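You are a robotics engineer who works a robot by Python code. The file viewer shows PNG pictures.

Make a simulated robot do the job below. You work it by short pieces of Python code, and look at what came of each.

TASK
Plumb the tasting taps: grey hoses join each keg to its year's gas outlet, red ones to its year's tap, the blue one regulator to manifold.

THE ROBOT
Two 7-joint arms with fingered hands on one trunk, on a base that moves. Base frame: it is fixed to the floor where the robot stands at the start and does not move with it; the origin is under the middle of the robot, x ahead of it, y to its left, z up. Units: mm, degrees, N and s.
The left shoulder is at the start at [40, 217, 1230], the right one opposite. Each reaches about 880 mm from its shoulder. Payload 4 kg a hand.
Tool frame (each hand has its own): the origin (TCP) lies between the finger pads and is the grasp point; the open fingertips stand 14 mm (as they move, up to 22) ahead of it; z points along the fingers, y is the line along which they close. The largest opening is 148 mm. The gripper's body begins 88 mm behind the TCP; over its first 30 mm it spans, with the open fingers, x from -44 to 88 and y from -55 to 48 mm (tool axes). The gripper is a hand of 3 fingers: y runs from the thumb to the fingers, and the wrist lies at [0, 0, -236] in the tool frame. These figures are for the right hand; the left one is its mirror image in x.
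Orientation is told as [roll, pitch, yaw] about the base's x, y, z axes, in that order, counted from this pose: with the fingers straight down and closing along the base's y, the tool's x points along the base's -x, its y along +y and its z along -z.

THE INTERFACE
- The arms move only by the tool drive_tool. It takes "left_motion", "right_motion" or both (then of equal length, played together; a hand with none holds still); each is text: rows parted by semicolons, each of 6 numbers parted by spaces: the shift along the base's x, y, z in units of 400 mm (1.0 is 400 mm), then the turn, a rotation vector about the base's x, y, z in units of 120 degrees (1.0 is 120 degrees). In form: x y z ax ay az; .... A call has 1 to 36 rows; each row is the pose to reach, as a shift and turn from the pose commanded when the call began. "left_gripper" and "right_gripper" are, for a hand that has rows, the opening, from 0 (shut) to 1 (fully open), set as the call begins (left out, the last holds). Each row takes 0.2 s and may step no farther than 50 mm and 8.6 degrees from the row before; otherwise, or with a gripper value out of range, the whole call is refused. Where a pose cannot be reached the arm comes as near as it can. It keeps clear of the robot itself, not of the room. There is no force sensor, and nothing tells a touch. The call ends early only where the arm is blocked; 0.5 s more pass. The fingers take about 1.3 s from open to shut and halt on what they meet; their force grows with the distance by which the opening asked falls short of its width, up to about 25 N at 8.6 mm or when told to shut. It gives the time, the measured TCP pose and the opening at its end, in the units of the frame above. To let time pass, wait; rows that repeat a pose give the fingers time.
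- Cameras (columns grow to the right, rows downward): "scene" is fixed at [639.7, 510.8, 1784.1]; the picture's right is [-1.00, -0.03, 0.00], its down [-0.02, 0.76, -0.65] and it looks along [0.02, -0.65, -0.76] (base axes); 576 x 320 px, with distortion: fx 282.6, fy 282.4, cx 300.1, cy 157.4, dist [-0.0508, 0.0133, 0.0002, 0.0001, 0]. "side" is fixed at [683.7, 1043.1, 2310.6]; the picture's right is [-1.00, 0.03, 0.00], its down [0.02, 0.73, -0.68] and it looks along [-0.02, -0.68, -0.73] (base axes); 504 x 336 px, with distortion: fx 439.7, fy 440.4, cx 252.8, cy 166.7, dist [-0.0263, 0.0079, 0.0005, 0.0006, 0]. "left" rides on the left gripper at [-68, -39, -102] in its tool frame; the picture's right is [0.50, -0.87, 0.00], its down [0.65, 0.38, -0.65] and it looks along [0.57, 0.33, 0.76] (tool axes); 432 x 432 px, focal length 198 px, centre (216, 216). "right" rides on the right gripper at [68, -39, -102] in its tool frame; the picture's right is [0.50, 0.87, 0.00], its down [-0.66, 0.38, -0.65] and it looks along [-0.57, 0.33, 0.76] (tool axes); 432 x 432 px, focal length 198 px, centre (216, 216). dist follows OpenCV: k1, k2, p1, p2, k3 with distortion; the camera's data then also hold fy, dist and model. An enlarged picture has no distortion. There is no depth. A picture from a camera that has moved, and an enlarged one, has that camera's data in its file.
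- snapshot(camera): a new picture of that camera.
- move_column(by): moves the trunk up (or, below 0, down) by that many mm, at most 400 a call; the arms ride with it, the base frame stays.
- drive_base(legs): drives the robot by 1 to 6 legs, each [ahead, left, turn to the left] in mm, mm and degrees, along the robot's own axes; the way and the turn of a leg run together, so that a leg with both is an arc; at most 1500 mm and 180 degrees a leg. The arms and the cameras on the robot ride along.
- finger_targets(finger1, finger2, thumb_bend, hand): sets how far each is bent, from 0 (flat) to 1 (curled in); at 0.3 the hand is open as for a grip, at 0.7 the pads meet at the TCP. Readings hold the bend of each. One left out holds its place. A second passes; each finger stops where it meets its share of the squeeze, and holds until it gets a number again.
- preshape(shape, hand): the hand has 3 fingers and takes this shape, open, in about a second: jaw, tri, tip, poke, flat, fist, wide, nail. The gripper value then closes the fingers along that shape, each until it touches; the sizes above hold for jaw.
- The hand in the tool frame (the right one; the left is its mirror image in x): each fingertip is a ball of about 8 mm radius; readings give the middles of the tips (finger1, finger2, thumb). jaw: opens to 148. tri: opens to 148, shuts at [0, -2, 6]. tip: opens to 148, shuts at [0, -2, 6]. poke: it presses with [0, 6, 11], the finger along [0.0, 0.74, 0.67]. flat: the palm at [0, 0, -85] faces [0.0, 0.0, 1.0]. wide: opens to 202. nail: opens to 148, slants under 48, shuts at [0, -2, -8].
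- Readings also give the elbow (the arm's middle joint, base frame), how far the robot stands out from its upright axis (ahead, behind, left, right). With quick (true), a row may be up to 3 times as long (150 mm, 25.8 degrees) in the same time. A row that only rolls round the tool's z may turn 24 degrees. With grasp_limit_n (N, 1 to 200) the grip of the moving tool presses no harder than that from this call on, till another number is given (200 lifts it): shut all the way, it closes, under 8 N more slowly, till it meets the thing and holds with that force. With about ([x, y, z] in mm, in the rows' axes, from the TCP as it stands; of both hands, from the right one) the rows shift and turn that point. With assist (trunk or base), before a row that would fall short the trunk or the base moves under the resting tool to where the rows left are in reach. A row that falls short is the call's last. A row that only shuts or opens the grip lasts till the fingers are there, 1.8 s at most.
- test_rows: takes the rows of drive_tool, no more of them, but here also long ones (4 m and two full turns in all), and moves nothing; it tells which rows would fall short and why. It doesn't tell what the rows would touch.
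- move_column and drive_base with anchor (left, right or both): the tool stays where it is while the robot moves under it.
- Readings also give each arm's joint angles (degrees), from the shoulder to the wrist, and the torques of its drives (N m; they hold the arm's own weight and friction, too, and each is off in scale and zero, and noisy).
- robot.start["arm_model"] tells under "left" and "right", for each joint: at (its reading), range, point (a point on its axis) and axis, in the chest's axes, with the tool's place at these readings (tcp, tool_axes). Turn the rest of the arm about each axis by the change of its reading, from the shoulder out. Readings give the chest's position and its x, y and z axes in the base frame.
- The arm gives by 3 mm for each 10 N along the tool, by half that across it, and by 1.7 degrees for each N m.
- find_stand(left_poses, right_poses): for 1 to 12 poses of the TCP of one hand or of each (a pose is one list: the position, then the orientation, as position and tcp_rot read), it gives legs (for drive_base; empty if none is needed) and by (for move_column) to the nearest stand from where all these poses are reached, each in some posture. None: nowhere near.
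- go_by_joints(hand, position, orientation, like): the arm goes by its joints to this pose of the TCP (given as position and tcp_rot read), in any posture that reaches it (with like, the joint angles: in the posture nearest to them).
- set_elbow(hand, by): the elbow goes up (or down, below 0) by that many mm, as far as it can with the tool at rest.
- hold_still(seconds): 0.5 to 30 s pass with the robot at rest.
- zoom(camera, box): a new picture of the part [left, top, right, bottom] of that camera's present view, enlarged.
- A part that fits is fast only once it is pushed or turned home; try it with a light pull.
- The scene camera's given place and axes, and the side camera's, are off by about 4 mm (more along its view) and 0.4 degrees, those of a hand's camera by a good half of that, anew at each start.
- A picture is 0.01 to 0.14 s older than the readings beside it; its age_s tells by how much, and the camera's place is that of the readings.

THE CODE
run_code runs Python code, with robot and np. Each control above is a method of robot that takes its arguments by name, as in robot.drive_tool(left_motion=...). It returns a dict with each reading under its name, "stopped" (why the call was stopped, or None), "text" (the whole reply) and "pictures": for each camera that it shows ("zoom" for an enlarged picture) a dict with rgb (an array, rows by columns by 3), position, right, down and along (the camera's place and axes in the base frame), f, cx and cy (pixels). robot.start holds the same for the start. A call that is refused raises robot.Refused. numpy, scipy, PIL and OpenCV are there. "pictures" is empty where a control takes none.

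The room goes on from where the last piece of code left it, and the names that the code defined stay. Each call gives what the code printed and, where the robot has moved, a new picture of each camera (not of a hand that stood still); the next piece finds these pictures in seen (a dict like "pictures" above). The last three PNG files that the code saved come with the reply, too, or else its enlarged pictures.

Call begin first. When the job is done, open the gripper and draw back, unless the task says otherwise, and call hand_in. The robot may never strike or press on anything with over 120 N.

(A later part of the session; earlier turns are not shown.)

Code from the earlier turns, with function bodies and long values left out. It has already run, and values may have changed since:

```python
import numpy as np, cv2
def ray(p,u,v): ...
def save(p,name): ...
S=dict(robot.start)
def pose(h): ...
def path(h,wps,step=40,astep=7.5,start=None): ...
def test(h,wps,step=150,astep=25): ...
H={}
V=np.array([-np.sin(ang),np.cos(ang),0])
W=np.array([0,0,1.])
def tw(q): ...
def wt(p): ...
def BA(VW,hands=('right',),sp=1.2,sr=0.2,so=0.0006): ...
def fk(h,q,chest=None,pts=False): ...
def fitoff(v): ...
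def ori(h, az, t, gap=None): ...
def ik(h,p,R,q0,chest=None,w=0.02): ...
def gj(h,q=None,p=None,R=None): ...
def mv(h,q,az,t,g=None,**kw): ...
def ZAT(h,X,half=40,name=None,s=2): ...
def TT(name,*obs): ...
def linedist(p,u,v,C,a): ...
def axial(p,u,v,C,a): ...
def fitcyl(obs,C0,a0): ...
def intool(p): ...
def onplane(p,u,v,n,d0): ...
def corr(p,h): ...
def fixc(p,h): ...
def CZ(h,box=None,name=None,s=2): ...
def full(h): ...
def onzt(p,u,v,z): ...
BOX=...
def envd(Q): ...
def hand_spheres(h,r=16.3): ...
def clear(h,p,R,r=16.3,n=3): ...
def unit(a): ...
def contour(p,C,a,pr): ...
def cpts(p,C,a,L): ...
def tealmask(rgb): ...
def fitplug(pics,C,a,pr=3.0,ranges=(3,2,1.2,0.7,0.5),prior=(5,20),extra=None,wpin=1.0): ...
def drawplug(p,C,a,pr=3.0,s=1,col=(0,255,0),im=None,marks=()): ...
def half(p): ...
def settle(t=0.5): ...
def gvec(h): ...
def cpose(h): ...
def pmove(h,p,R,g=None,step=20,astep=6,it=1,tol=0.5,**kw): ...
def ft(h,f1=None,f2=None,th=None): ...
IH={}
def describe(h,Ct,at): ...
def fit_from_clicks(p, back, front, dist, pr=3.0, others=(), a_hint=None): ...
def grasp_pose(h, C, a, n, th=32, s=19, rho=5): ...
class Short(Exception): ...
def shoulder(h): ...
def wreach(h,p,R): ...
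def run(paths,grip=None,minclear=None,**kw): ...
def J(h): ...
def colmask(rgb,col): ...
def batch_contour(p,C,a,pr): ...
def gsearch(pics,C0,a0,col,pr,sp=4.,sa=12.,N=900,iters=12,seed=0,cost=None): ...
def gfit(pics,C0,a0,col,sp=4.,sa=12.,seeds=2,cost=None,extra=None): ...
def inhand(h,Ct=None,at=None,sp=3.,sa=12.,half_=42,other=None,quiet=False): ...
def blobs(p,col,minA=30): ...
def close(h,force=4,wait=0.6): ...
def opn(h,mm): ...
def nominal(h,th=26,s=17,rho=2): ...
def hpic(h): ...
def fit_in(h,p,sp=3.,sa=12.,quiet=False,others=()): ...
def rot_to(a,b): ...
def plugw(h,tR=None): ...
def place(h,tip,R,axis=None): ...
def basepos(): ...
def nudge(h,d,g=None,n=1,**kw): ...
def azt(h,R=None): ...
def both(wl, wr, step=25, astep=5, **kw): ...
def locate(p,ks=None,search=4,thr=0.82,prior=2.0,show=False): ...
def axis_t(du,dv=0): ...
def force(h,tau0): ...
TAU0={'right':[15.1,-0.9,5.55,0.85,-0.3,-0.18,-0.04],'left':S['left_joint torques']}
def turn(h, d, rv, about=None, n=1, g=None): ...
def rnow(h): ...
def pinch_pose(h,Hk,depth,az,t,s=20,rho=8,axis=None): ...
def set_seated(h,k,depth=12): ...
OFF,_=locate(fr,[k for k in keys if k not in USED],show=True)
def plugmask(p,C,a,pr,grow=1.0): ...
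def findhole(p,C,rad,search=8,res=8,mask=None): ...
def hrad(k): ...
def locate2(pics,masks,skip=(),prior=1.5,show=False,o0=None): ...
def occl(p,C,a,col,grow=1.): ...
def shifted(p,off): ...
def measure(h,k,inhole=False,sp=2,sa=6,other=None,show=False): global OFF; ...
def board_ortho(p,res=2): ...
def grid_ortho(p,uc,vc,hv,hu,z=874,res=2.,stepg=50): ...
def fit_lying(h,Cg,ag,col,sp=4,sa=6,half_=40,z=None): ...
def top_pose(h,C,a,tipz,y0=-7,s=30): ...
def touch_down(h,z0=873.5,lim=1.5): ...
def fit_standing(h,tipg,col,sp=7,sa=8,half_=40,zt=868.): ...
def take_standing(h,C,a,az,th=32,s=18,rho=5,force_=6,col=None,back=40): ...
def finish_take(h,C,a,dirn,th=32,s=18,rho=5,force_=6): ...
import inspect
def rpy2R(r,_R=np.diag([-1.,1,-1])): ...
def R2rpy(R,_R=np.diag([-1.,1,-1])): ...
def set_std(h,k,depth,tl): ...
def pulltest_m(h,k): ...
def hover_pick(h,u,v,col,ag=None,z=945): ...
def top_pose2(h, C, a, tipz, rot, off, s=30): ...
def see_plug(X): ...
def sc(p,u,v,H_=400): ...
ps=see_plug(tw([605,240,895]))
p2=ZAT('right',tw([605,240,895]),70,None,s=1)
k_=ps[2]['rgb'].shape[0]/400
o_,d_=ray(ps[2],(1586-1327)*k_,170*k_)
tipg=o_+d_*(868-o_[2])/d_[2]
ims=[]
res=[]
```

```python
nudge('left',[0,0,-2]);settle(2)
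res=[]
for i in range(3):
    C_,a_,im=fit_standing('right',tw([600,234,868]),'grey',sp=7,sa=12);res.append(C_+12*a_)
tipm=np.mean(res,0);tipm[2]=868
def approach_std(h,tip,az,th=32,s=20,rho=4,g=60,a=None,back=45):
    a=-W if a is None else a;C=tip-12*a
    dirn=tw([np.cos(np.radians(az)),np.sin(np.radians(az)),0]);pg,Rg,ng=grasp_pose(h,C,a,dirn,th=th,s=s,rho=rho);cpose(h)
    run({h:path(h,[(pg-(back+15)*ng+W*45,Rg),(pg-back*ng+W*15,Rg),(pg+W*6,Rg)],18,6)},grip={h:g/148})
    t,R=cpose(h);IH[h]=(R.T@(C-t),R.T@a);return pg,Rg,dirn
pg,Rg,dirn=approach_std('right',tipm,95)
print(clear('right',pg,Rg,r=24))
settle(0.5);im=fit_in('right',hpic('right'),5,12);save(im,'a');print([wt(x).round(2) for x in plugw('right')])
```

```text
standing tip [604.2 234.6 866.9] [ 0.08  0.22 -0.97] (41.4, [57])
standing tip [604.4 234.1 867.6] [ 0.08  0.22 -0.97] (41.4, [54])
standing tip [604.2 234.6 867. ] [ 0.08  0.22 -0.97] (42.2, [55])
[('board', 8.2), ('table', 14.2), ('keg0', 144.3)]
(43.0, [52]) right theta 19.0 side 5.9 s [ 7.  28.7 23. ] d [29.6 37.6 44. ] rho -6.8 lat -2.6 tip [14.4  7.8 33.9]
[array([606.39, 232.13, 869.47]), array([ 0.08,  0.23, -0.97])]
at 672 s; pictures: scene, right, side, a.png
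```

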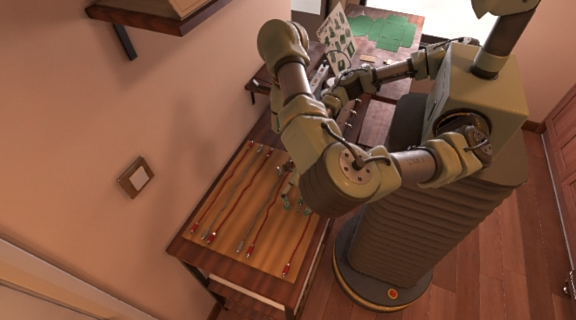

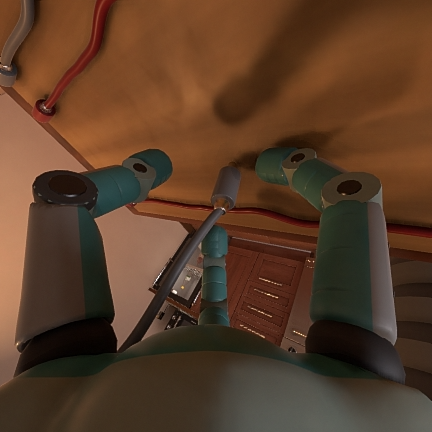

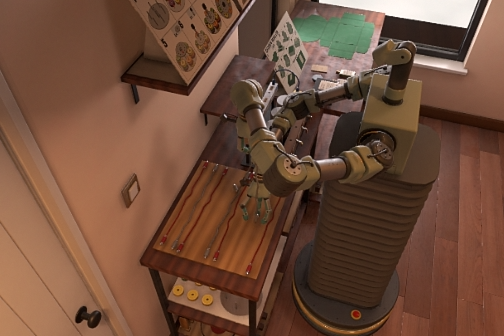

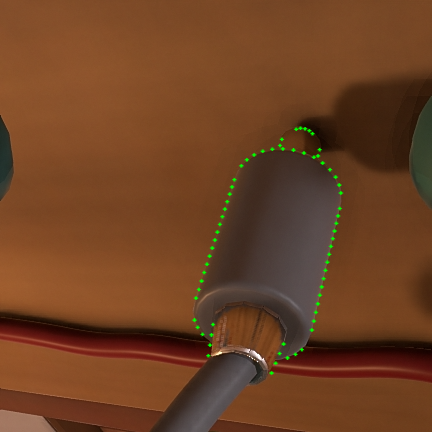

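```python
h='right'
tip,a_=plugw(h,cpose(h));a2=unit(a_*0.4-W*0.6)
def light_take(h,tip,a2,dirn,s=20):
    C=tip-12*a2
    pg,_,ng=grasp_pose(h,C,a2,dirn,th=32,s=s,rho=4);t,R=cpose(h);nudge(h,pg-t,g=26/148,grasp_limit_n=6)
    t,R=cpose(h);IH[h]=(R.T@(C-t),R.T@a2);im0=fit_in(h,hpic(h),3,10)
    ft(h,.655,.655,.655);ft(h,.664,.667,.667);ft(h,.667,.675,.675)
    IH[h]=nominal(h,28,17,3);im=fit_in(h,hpic(h),3,10);return np.hstack([im0,im])
save(light_take(h,tip,a2,dirn),'a')
```

```text
(37.1, [47]) right theta 18.6 side 5.5 s [ 9.  21.4 17.2] d [23.5 23.3 24.9] rho 0.8 lat -1.5 tip [ 7.4  3.  31.9]
None [0.65, 0.65, 0.65] r [15.5 17.1 17.3] [[13.1, 8.3, 5.0], [-14.5, 9.0, 6.0], [-0.2, -17.3, 5.4]]
None [0.66, 0.66, 0.66] r [15.9 16.2 16.4] [[13.9, 7.7, 4.4], [-13.8, 8.4, 6.0], [-0.5, -16.4, 6.4]]
None [0.66, 0.66, 0.66] r [14.9 14.8 14.2] [[13.0, 7.2, 5.9], [-12.5, 7.9, 6.0], [0.2, -14.2, 5.8]]
(28.5, [25]) right theta 15.6 side 4.7 s [12.3 19.2 17.3] d [15.1 13.4 14.6] rho 0.8 lat -0.9 tip [ 6.7  2.2 33.4]
at 676 s; pictures: scene, right, side, a.png
```

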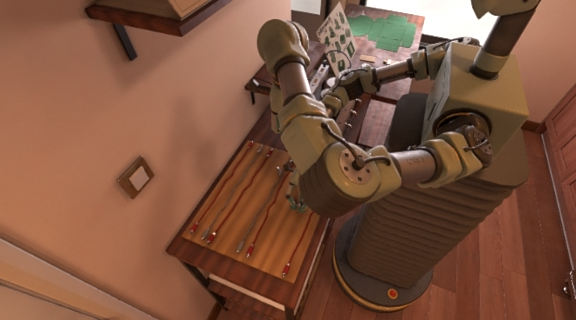

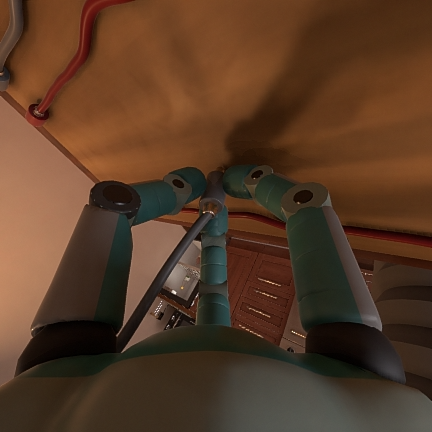

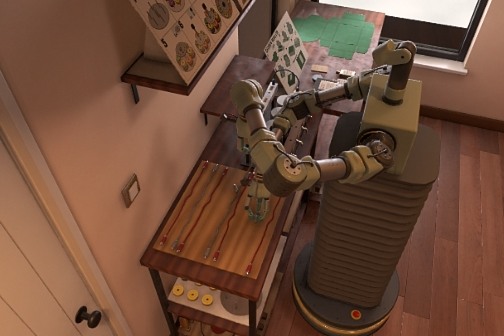

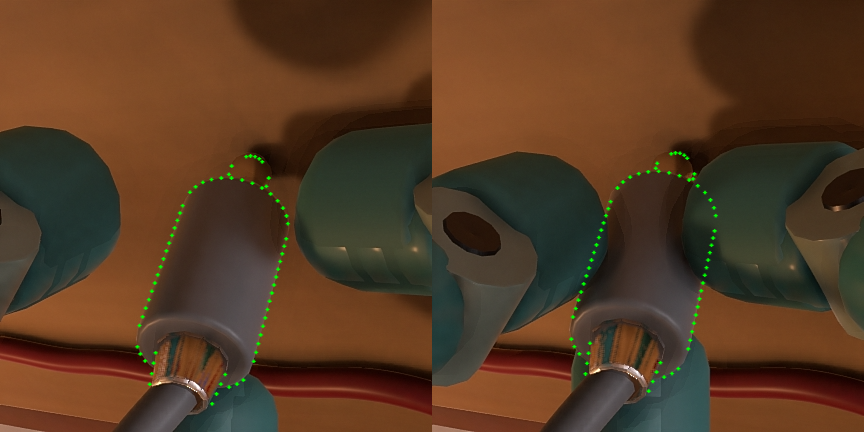

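```python
TAU0[h]=S[h+'_joint torques']
nudge(h,[0,0,-2.5]);print(force(h,TAU0[h]))
nudge(h,dirn*6.5+tw([2,0,0]),n=2);print(force(h,TAU0[h]))
IH[h]=nominal(h,25,17,3);im=fit_in(h,hpic(h),3,10);save(im,'a');print([wt(x).round(2) for x in plugw('right')])
```

```text
[0.5 0.3 1.9]
[ 0.1 -0.4  0.8]
(30.8, [24]) right theta 13.4 side 1.7 s [10.2 15.1 15.7] d [15.4 13.4 14.5] rho -0.2 lat -1.2 tip [ 5.1  3.4 30.8]
[array([604.72, 240.12, 867.94]), array([ 0.  ,  0.32, -0.95])]
at 678 s; pictures: scene, right, side, a.png
```

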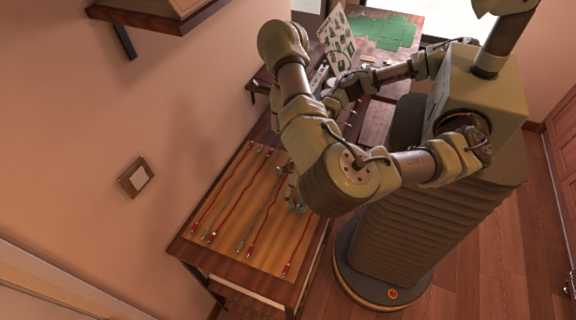

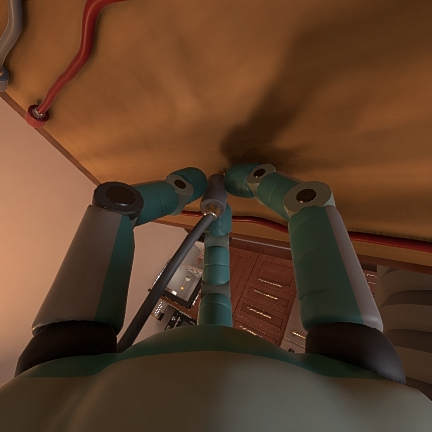

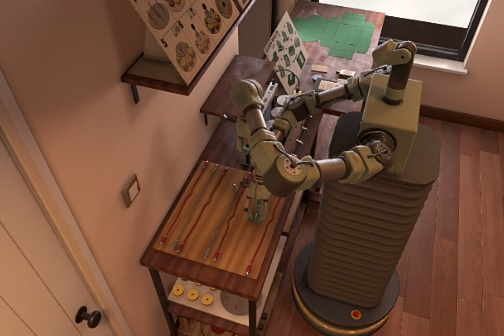

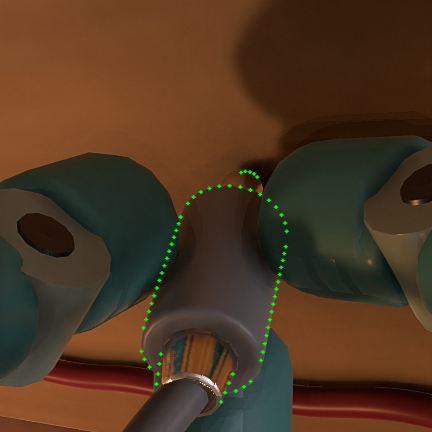

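```python
ft(h,.64,.64,.64)
nudge('left',[0,0,5])
tip=tw([602,236,872]);pg,_,ng=grasp_pose(h,tip+12*W,-W,dirn,th=32,s=20,rho=4);t_,R_=cpose(h);nudge(h,pg-t_);settle(1.5)
t_,R_=cpose(h);IH[h]=(R_.T@(tip+12*W-t_),R_.T@-W);im=fit_in(h,hpic(h),3,10);save(im,'a');print([wt(x).round(2) for x in plugw('right')])
```

```text
None [0.64, 0.64, 0.64] r [19.9 19.  20.2] [[17.2, 10.1, 5.9], [-15.9, 10.4, 5.8], [-0.2, -20.2, 6.7]]
(29.9, [36]) right theta 31.2 side 0.9 s [ 5.1 20.1 19.8] d [16.8 15.8 23.9] rho -0.9 lat -4.2 tip [10.9 10.7 29. ]
[array([598.75, 232.96, 871.46]), array([ 0.02,  0.02, -1.  ])]
at 682 s; pictures: scene, right, left, side, a.png
```

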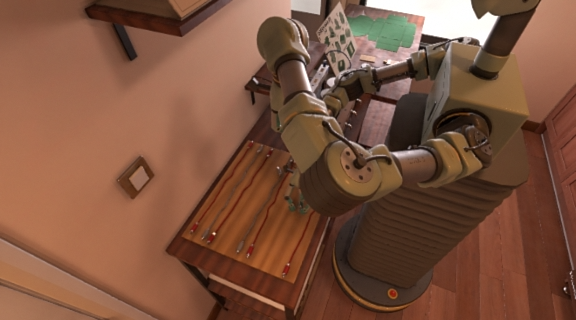

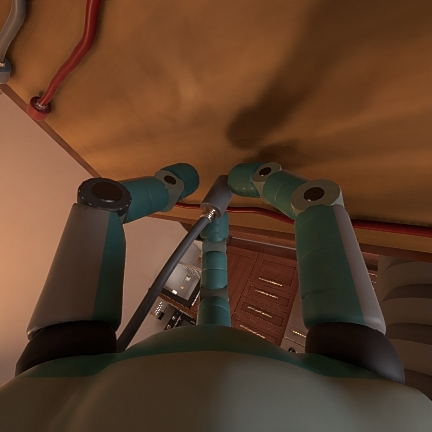

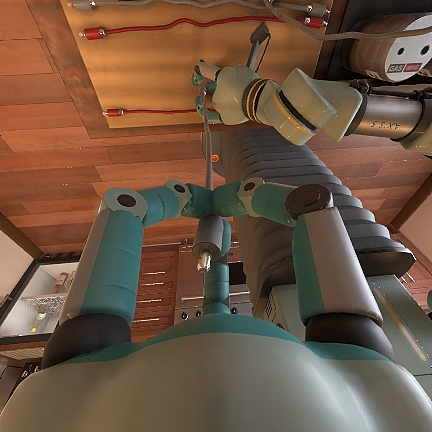

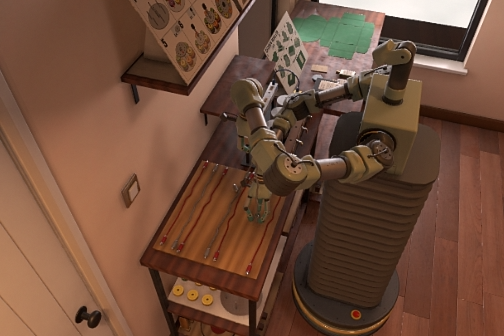

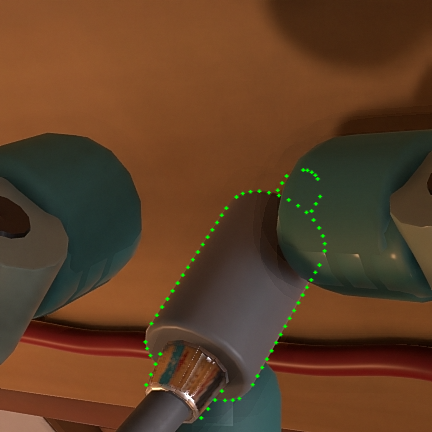

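```python
tip,a_=plugw(h,cpose(h));pg,_,ng=grasp_pose(h,tip-12*a_,a_,dirn,th=32,s=20.5,rho=3.5);t_,R_=cpose(h);nudge(h,pg-t_)
ft(h,.655,.655,.655);ft(h,.664,.667,.667);ft(h,.667,.675,.675)
IH[h]=nominal(h,28,17,3);im=fit_in(h,hpic(h),3,10);save(im,'a');print([wt(x).round(2) for x in plugw('right')])
```

```text
None [0.65, 0.65, 0.65] r [17.  17.1 17. ] [[14.4, 9.1, 5.4], [-14.5, 9.1, 6.2], [-0.5, -17.0, 5.8]]
None [0.66, 0.66, 0.66] r [16.3 16.7 15. ] [[14.2, 8.1, 6.3], [-14.7, 7.9, 5.3], [-0.9, -15.0, 6.1]]
None [0.66, 0.65, 0.68] r [16.3 15.9 14.3] [[14.2, 8.1, 6.3], [-13.0, 9.2, 6.9], [0.8, -14.3, 6.2]]
(25.7, [31]) right theta 28.0 side 3.7 s [ 9.6 20.8 19.5] d [15.8 13.2 15.5] rho 1.6 lat -2.0 tip [10.9  6.3 32.8]
[array([596.12, 232.48, 870.76]), array([ 0.06,  0.08, -0.99])]
at 686 s; pictures: scene, right, side, a.png
```

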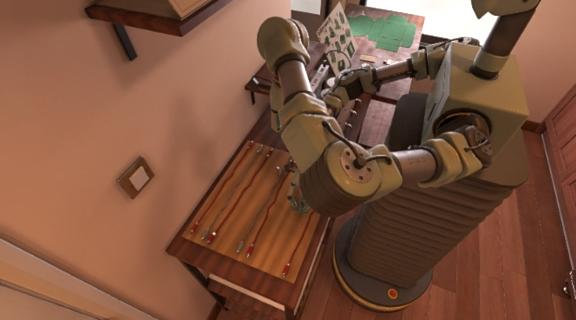

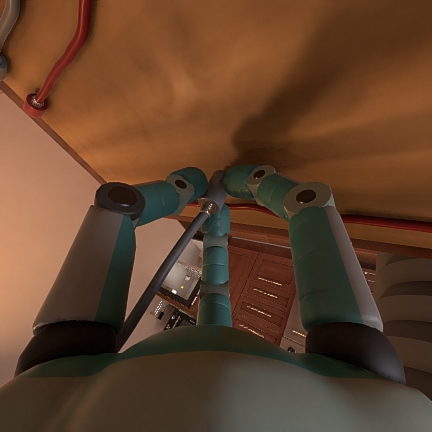

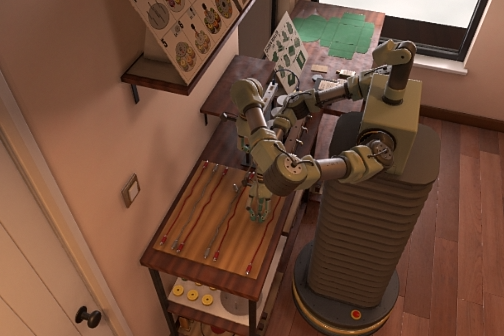

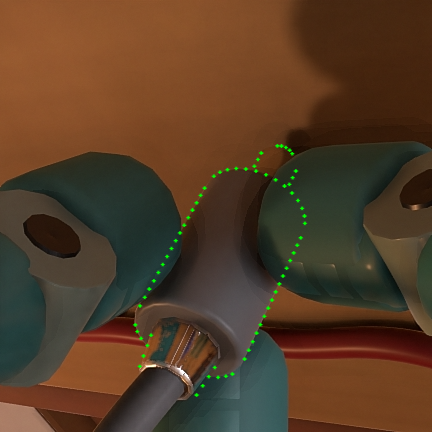

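```python
pa=full('scene');pb=full('side')
TT('front top',(pa,186,31),(pb,187,84));TT('wall top',(pa,88,11),(pb,122,75))
save(np.hstack([cv2.resize(CZ('scene',[70,0,250,100],None,s=1)['rgb'],(720,400)),cv2.resize(CZ('side',[100,0,280,100],None,s=1)['rgb'],(720,400))]),'a')
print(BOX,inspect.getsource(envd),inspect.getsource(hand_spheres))
```

```text
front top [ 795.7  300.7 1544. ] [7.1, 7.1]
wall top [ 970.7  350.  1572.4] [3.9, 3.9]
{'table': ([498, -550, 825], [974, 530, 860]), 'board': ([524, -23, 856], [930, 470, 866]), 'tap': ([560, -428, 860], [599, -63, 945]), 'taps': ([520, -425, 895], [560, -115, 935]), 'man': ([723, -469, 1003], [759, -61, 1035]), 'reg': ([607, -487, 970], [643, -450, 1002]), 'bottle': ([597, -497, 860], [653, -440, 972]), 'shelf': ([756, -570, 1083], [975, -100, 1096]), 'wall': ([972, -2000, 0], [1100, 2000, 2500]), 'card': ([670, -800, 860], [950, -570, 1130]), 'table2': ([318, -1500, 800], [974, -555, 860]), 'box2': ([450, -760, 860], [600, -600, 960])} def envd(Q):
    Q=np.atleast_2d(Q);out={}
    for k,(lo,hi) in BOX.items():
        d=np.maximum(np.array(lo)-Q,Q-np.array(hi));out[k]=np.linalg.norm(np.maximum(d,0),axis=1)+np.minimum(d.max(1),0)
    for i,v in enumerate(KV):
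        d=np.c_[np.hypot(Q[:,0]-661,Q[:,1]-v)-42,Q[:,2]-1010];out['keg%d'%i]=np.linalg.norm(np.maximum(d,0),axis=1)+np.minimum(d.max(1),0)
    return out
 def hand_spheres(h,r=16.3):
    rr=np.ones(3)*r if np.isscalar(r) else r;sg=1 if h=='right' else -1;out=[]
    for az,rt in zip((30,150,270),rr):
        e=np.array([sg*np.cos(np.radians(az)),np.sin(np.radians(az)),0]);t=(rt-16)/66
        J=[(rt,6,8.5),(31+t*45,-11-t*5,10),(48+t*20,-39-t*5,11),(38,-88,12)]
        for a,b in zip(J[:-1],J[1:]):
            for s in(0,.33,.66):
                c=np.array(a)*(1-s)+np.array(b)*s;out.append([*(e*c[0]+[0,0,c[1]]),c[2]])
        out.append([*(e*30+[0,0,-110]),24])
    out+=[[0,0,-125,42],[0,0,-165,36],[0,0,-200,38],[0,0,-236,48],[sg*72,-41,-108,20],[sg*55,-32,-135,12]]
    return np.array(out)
at 686 s; pictures: a.png
```

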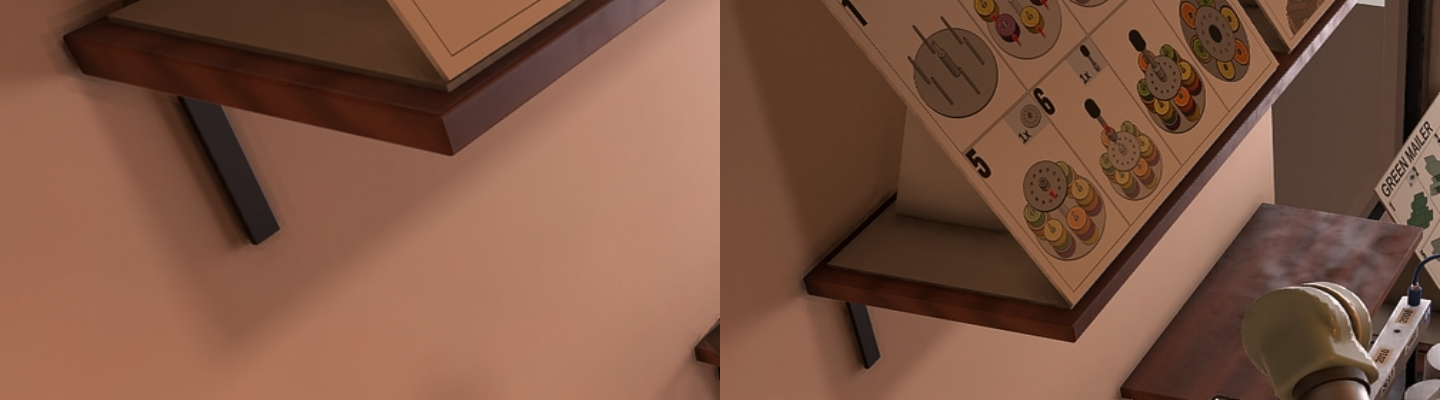

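```python
pa=CZ('scene',[70,0,250,100],None,s=1);pb=CZ('side',[100,0,280,100],None,s=1)
TT('front top',sc(pa,442,114),sc(pb,354,318));TT('front bot',sc(pa,452,155),sc(pb,354,342));TT('wall top',sc(pa,64,36),sc(pb,84,278));TT('bracket',sc(pa,265,238),sc(pb,154,364))
BOX['upshelf']=([780,-700,1520],[975,345,1900]);BOX['bracket']=([930,240,1420],[975,320,1530])
def armclear(h):
    q=S[h+'_joint angles'];p,R,PP,AX=fk(h,q,pts=True);el=np.array(S[h+'_elbow']);wr=p-236*R[:,2]
    Q=np.array([wt(el*(1-s)+wr*s) for s in np.linspace(0,1,8)]);d={k:float(v.min()-60) for k,v in envd(Q).items()}
    return [(k,round(d[k])) for k in sorted(d,key=d.get)[:2]]
print(armclear('left'),armclear('right'))
pM,RM=place('right',H['M1']+tw([-8,0,12]),ori('right',0,28),axis_t(0))
WR=[(tw([597,215,960]),None),(tw([600,150,1060]),ori('right',80,29)),(tw([625,0,1135]),ori('right',40,29)),(tw([650,-140,1140]),ori('right',10,29)),(pM+tw([-25,0,25]),RM),(pM,RM)]
WL=[(tw([620,250,1315]),None),(tw([630,270,1350]),ori('left',-115,25)),(tw([660,170,1380]),ori('left',-105,35)),(tw([680,30,1380]),ori('left',-100,35)),(tw([705,-25,1345]),ori('left',-90,35)),(tw([715,-30,1320]),ori('left',-85,35))]
Rp_l,Rp_r=pose('left')[1],pose('right')[1]
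for (a1,b1),(a2,b2) in zip(WL,WR):
    b1=Rp_l if b1 is None else b1;b2=Rp_r if b2 is None else b2
    print(round(np.linalg.norm(a1-a2)),clear('left',a1,b1,n=1),round(wreach('left',a1,b1)),clear('right',a2,b2,n=1),round(wreach('right',a2,b2)))
print(test('left',WL)[:200]);print(test('right',WR)[:200])
```

```text
front top [ 688.7  415.2 1627. ] [13.7, 13.7]
front bot [ 683.7  424.9 1615.8] [10.8, 10.8]
wall top [ 947.2  370.  1585.9] [2.2, 2.2]
bracket [ 916.7  344.8 1482.3] [3.4, 3.4]
[('upshelf', 98), ('bracket', 248)] [('keg0', 86), ('keg1', 113)]
357 [('upshelf', 100.3)] 471 [('board', 71.7)] 526
315 [('upshelf', 60.9)] 534 [('man', 143.6)] 449
300 [('upshelf', 37.0)] 543 [('keg0', 120.4)] 349
296 [('upshelf', 28.5)] 540 [('shelf', 94.4)] 318
295 [('upshelf', 27.0)] 532 [('shelf', 34.6)] 363
293 [('upshelf', 29.1)] 521 [('shelf', 8.7)] 389
every row is in reach
left fingertips at the last pose, as now bent (base frame): [[661.0, -266.0, 1322.0], [646.0, -273.0, 1334.0], [667.0, -274.0, 1327.0]]
every row is in reach
right fingertips at the last pose, as now bent (base frame): [[607.0, -434.0, 1069.0], [631.0, -428.0, 1080.0], [622.0, -453.0, 1078.0]]
at 686 s; pictures: scene, side, 1219_zoom.png, 1220_zoom.png
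```

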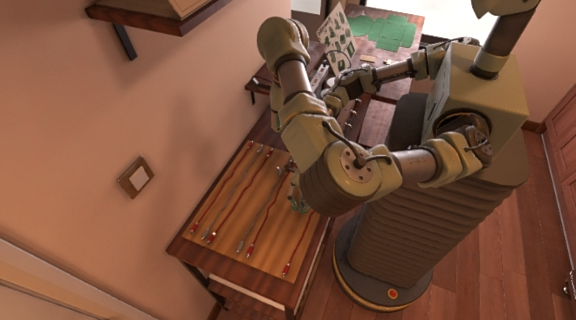

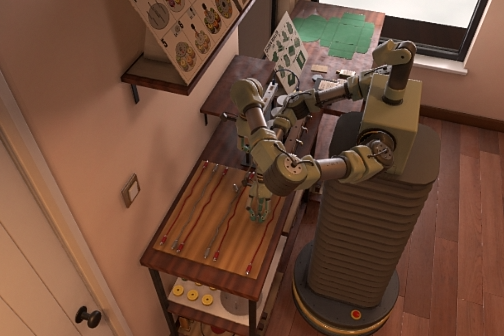

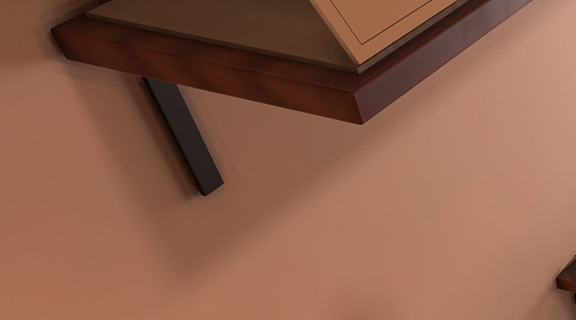

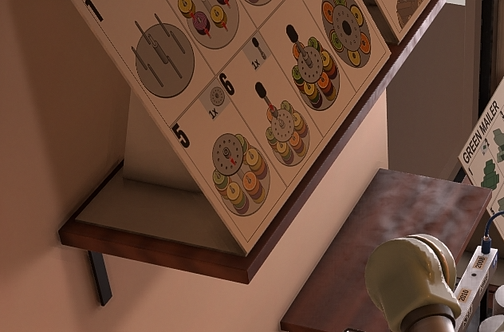

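```python
TT('front top',(pa,354,92),(pb,248,264));TT('front bot',(pa,362,124),(pb,248,285));TT('wall top',(pa,51,29),(pb,59,231))
def onplane(p,u,v,ax,val):
    o,d=ray(p,u,v);o,d=wt(o),wt(d);return o+d*(val-o[ax])/d[ax]
for p_,w_,f_ in ((pa,(51,29),(354,92)),(pb,(59,231),(248,264))):
    Xw=onplane(p_,*w_,0,972);print(Xw.round(),onplane(p_,*f_,2,Xw[2]).round(),onplane(p_,*f_,1,Xw[1]).round())
```

```text
front top [ 762.7  351.4 1575.9] [2.4, 2.4]
front bot [ 758.7  360.2 1560.7] [0.7, 0.7]
wall top [ 966.1  360.3 1577.3] [0.2, 0.2]
[ 972.  356. 1575.] [ 762.  354. 1575.] [ 760.  356. 1576.]
[ 972.  353. 1571.] [ 766.  342. 1571.] [ 760.  353. 1580.]
at 686 s; pictures: none, as the robot has not moved
```

```python
BOX['upshelf']=([755,-700,1548],[975,362,1950]);BOX['bracket']=([930,280,1440],[975,345,1550])
WL=[(tw([615,250,1315]),None),(tw([615,270,1350]),ori('left',-105,25)),(tw([640,170,1375]),ori('left',-85,35)),(tw([660,30,1375]),ori('left',-70,40)),(tw([690,-25,1340]),ori('left',-62,42)),(tw([700,-30,1318]),ori('left',-60,42))]
for (a1,b1),(a2,b2) in zip(WL,WR):
    b1=Rp_l if b1 is None else b1
    print(round(np.linalg.norm(a1-a2)),clear('left',a1,b1,n=1),round(wreach('left',a1,b1)))
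print(test('left',WL)[:60])
both(WL[:4],WR[:4],step=18,astep=4.5)
im=fit_in('right',hpic('right'),3,10);save(im,'a');print(armclear('left'))
```

```text
357 [('upshelf', 80.3)] 467
314 [('upshelf', 66.3)] 510
294 [('upshelf', 78.8)] 485
290 [('upshelf', 96.4)] 449
292 [('upshelf', 94.9)] 442
292 [('upshelf', 96.7)] 439
every row is in reach
left fingertips at the last pose, as n
(26.6, [28]) right theta 14.5 side -4.8 s [15.4 19.  21.3] d [16.  13.8 13.8] rho 0.1 lat -2.0 tip [ 4.5  8.  36.5]
[('upshelf', 92), ('bracket', 284)]
at 693 s; pictures: scene, right, left, side, a.png
```

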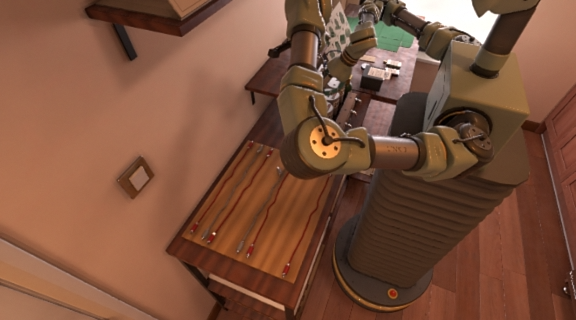

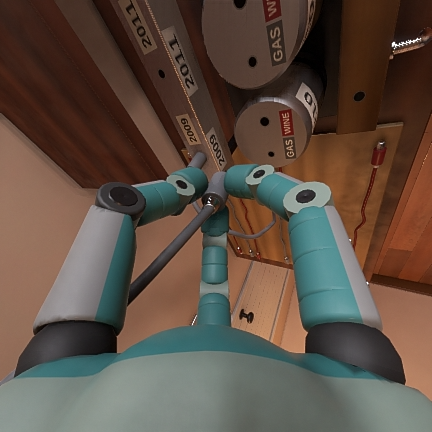

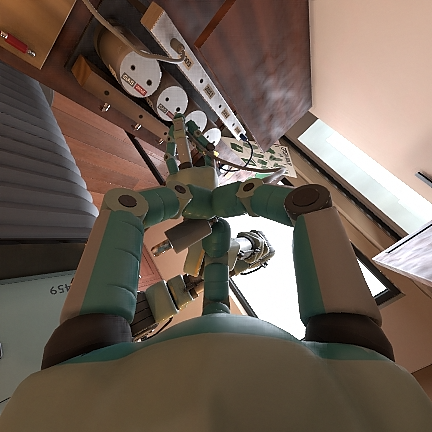

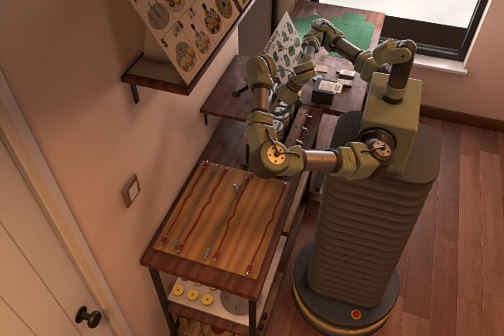

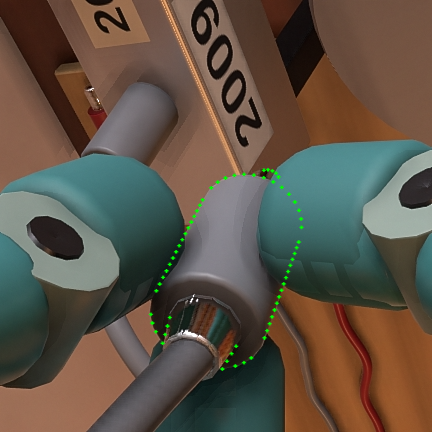

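```python
k='M1'
for du in (6,8,10):
    p_,R_=place(h,H[k]+tw([0,0,2]),ori(h,0,25),axis_t(du));print(du,azt(h,R_),clear(h,p_,R_,n=2))
pM,RM=place(h,H[k]+tw([-6,0,10]),ori(h,0,25),axis_t(9))
both(WL[4:],[(pM+tw([-25,0,25]),RM),(pM,RM)],step=15,astep=4)
settle(0.5);TAU0[h]=S[h+'_joint torques']
e,tl,im=measure(h,k,sa=8);save(im,'a')
```

```text
6 (np.float64(1.5), np.float64(20.5), np.float64(-5.1)) [('shelf', -0.3), ('man', 19.4)]
8 (np.float64(1.4), np.float64(22.5), np.float64(-5.1)) [('shelf', 1.4), ('man', 18.8)]
10 (np.float64(1.3), np.float64(24.5), np.float64(-5.2)) [('shelf', 3.1), ('man', 18.1)]
t 697 (30.5, [27]) tip-hole [-4.9 -0.8  6.7] tilt [ 8.7 -0.1] off [-1.   0.5  0.5] 5 False tcp [ 728.5 -199.9 1078.8] F [0. 0. 0.]
right theta 15.0 side -4.4 s [15.6 19.4 21.5] d [16.2 13.5 13.9] rho 0.3 lat -2.2 tip [ 4.5  8.  36.8]
at 697 s; pictures: scene, right, left, side, a.png
```

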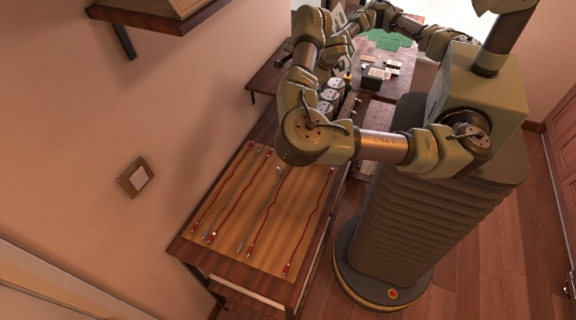

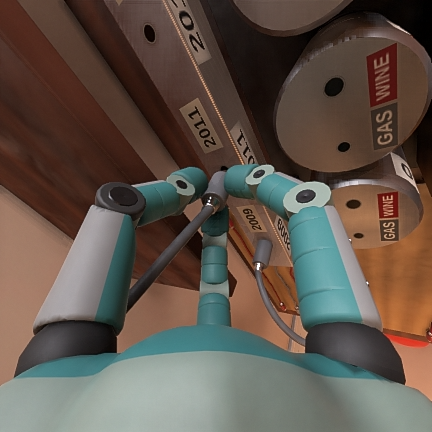

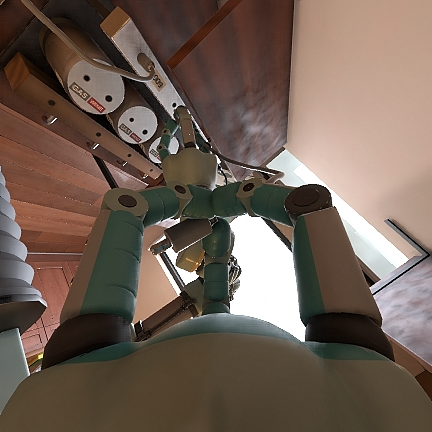

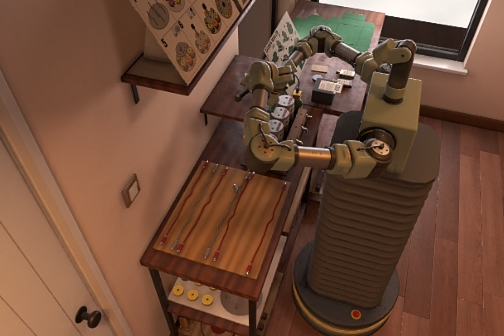

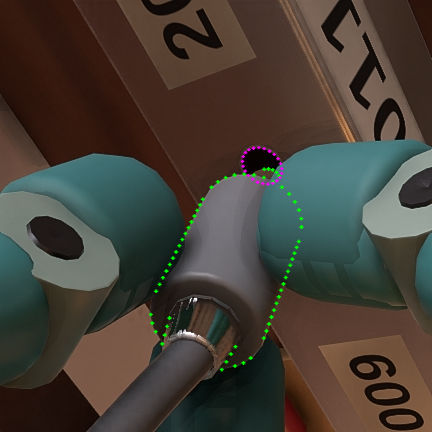

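```python
nudge(h,tw(np.array([-0.3,0,2.])-e),n=2)
e,tl,im1=measure(h,k,sa=6)
nudge(h,tw([-e[0]*0.7+0.5,-e[1]*0.7,-e[2]-3]))
e,tl,im2=measure(h,k,True,sa=6);save(np.hstack([im1,im2]),'a')
```

```text
t 698 (32.1, [27]) tip-hole [-0.3 -0.7  2.8] tilt [ 8.8 -0.1] off [ 0.3 -0.5  0.5] 5 False tcp [ 733.  -199.7 1074.9] F [-0.  -0.5  0.4]
right theta 14.9 side -4.4 s [15.6 19.4 21.5] d [16.3 13.5 13.9] rho 0.3 lat -2.2 tip [ 4.5  8.  36.8]
t 699 (29.9, [27]) tip-hole [ 0.5  0.1 -2.8] tilt [12.   1.4] off [ 1.2 -1.4  1. ] 5 False tcp [ 732.8 -199.4 1068.2] F [-0.3 -0.7  1.3]
right theta 11.7 side -5.9 s [15.7 17.8 20.7] d [15.9 13.9 13.9] rho -0.2 lat -2.0 tip [ 3.1  7.7 36.2]
at 699 s; pictures: scene, right, side, a.png
```

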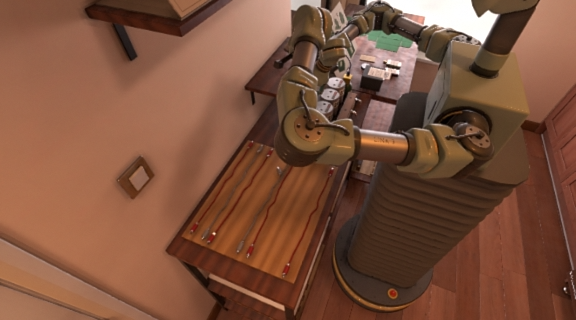

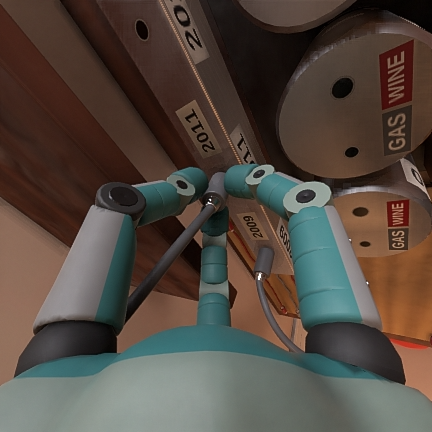

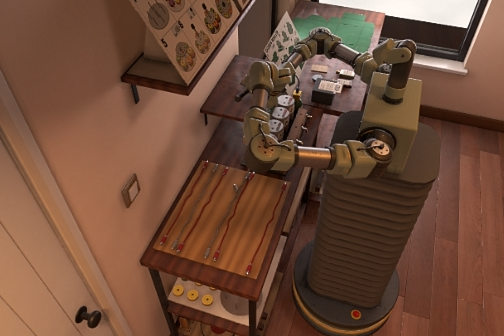

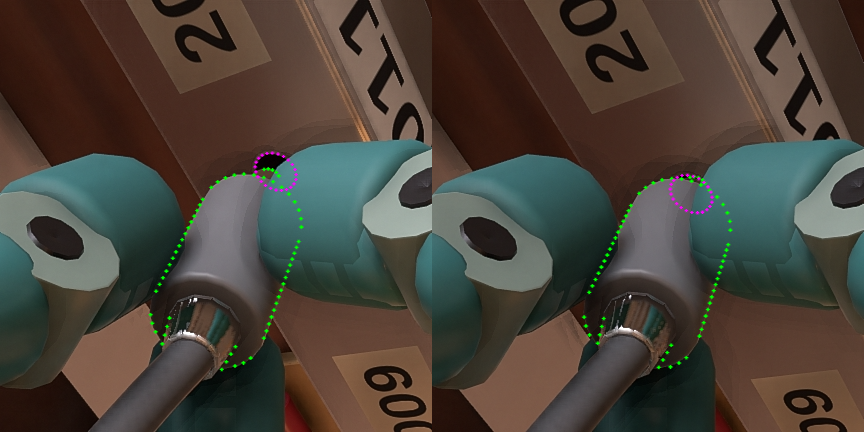

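```python
pp_,Rp=pinch_pose(h,H[k]+OFF*0.5,4.2,0,29,s=19,rho=2.5);print(wt(pp_),wt(cpose(h)[0]),clear(h,pp_,Rp,r=15.5))
pp_=pp_+V*(-1.5)
print(pmove(h,pp_,Rp,step=2,astep=2,it=0))
IH[h]=nominal(h,26,17,2)
e,tl,im2=measure(h,k,True,sp=3,sa=10);save(im2,'a')
```

```text
[ 736.43135573 -198.02199574 1066.31506046] [ 734.00667859 -200.88745598 1069.22269814] [('shelf', 1.5), ('man', 10.1), ('keg1', 39.6)]
(np.float64(2.2980946260793433), np.float64(0.27288207350591054), None)
t 700 (34.4, [28]) tip-hole [ 0.3  0.2 -3. ] tilt [6.3 0.6] off [0.7 0.1 1.8] 5 False tcp [ 735.  -198.1 1066.1] F [-1.  -0.7  1.1]
right theta 22.9 side -0.5 s [11.3 19.7 19.7] d [14.7 13.2 15.3] rho 0.1 lat -0.6 tip [ 9.3  6.4 32.8]
at 700 s; pictures: scene, right, side, a.png
```

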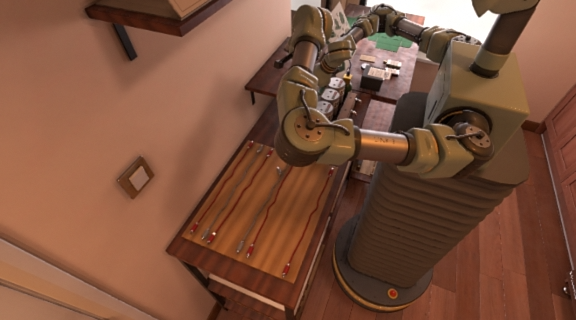

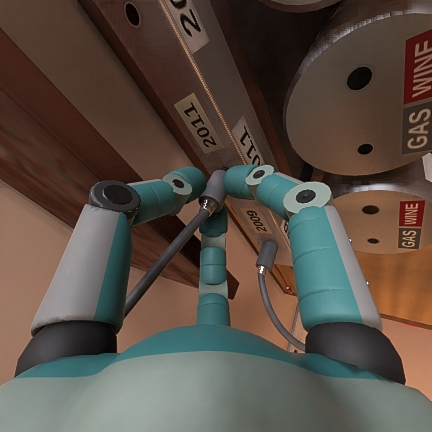

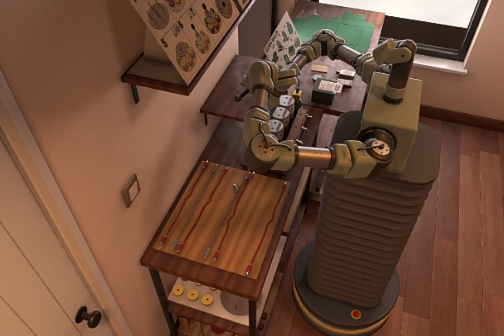

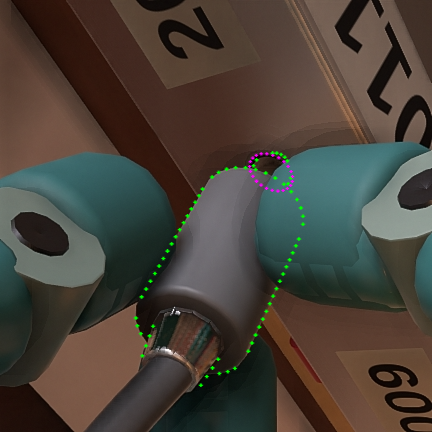

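```python
nudge(h,tw([2,0,-2.5]))
e,tl,im1=measure(h,k,True,sp=2,sa=8)
nudge(h,tw([0.2*tl[0],0.3*tl[1],-3]))
e,tl,im2=measure(h,k,True,sp=2,sa=8);save(np.hstack([im1,im2]),'a');print(clear(h,*cpose(h),r=15.5))
```

```text
t 701 (31.2, [27]) tip-hole [ 0.1  0.  -3.7] tilt [1.3 0.1] off [0.  0.7 0.2] 5 False tcp [ 736.8 -198.2 1064.7] F [-2.7 -1.2  4.3]
right theta 27.8 side 0.0 s [ 9.2 19.2 19.3] d [14.8 13.7 15.2] rho 0.8 lat -0.9 tip [10.4  7.  31.2]
t 702 (29.6, [26]) tip-hole [-0.  -0.1 -6.2] tilt [ 0.4 -2.8] off [-0.1 -0.3 -0.4] 5 False tcp [ 737.4 -197.8 1061.7] F [-2.9 -0.7  5.3]
right theta 28.8 side 3.0 s [ 8.5 19.  18.4] d [14.3 13.2 14.7] rho 0.4 lat -1.8 tip [11.1  6.8 30.5]
[('shelf', 1.6), ('man', 5.0), ('keg1', 34.9)]
at 702 s; pictures: scene, right, side, a.png
```

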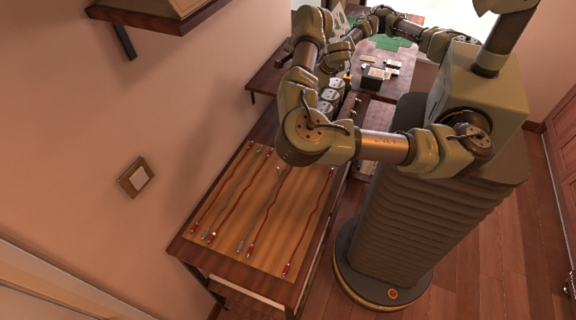

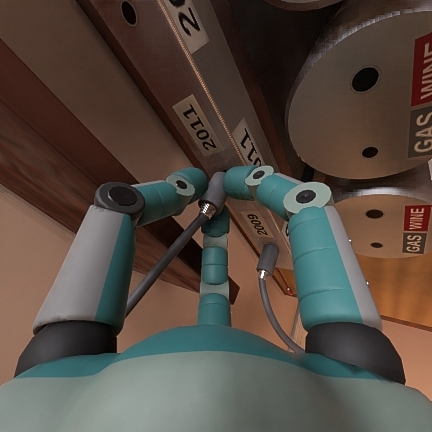

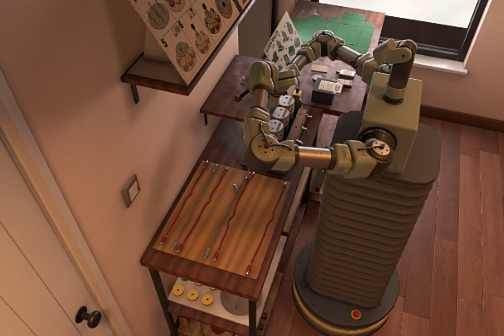

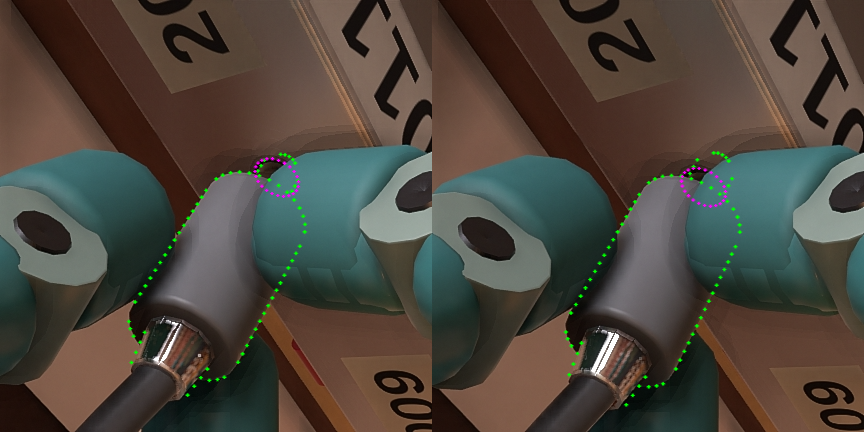

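```python
def to_shoulder(h,k,az=0,t=27):
    nudge(h,tw([-1.5,0,2.5]));ft(h,.655,.635,.635)
    e,tl,im1=measure(h,k,True,sp=2,sa=8);dep=-e[2]
    pp_,Rp=pinch_pose(h,H[k]+OFF,dep,az,t,s=33.5,rho=5.5,axis=axis_t(*(tl*0.7)));print(wt(pp_).round(1),clear(h,pp_,Rp,r=18))
    print(pmove(h,pp_,Rp,step=6));set_std(h,k,dep,tl)
    e,tl,im2=measure(h,k,True,sp=2,sa=8)
    Ct,at=IH[h];X=Ct+(6-Ct[2])/at[2]*at;g=gvec(h);m=np.cross([0,0,1],g);R=pose(h)[1]
    d=R@(g*(X@g-5.5)+m*(X@m));d[2]=0;print('corr',wt(d).round(1))
    nudge(h,np.clip(d,-2,2)*0.7,grasp_limit_n=25)
    ft(h,.67,.665,.665);TAU0[h]=S[h+'_joint torques'];ft(h,None,.685,.685)
    e,tl,im3=measure(h,k,True,sp=2,sa=8)
    return e,tl,np.hstack([im1,im2,im3])
e,tl,im=to_shoulder(h,k);save(im,'a')
```

```text
None [0.65, 0.63, 0.63] r [16.5 20.3 21.3] [[14.5, 7.9, 5.2], [-17.6, 10.2, 7.3], [0.4, -21.3, 6.2]]
t 704 (35.9, [38]) tip-hole [-0.   0.1 -6. ] tilt [-0.4  1.5] off [ 0.5 -0.9  1.4] 5 False tcp [ 735.4 -198.2 1062.7] F [-0.2 -0.2  0.8]
right theta 29.7 side -1.3 s [ 9.  20.  21.8] d [17.6 18.6 19.9] rho 3.2 lat -0.3 tip [ 9.6  6.7 32.1]
[ 734.  -198.9 1078.7] [('shelf', 2.6), ('man', 21.7), ('keg1', 49.4)]
(np.float64(0.9456375442728562), np.float64(0.16078839388522778), None)
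t 706 (33.2, [43]) tip-hole [ 0.2  0.2 -5.6] tilt [0.9 2.8] off [ 0.7 -0.1 -0.5] 5 False tcp [ 733.5 -199.  1078.3] F [-0.3 -0.4  0.3]
right theta 26.1 side -2.8 s [25.2 35.  37. ] d [19.4 18.7 18.9] rho 4.7 lat 0.3 tip [12.4  9.4 47.1]
corr [-0.8 -0.3  0. ]
None [0.67, 0.66, 0.66] r [14.2 15.3 15.3] [[12.1, 7.5, 6.1], [-13.0, 8.1, 6.0], [0.1, -15.3, 6.2]]
None [0.67, 0.68, 0.68] r [14.2 12.2 11.9] [[12.1, 7.5, 6.1], [-10.3, 6.5, 6.2], [0.2, -11.9, 6.6]]
t 708 (27.5, [32]) tip-hole [-0.2  0.1 -6.4] tilt [-1.8  1.4] off [ 0.7 -0.1 -0.5] 5 False tcp [ 733.8 -199.  1078.8] F [ 0.4 -0.1  0.1]
right theta 28.8 side -1.3 s [25.8 35.1 35.3] d [18.  10.1 11.1] rho 6.4 lat -0.7 tip [13.5  9.9 47.9]
at 708 s; pictures: scene, right, side, a.png
```

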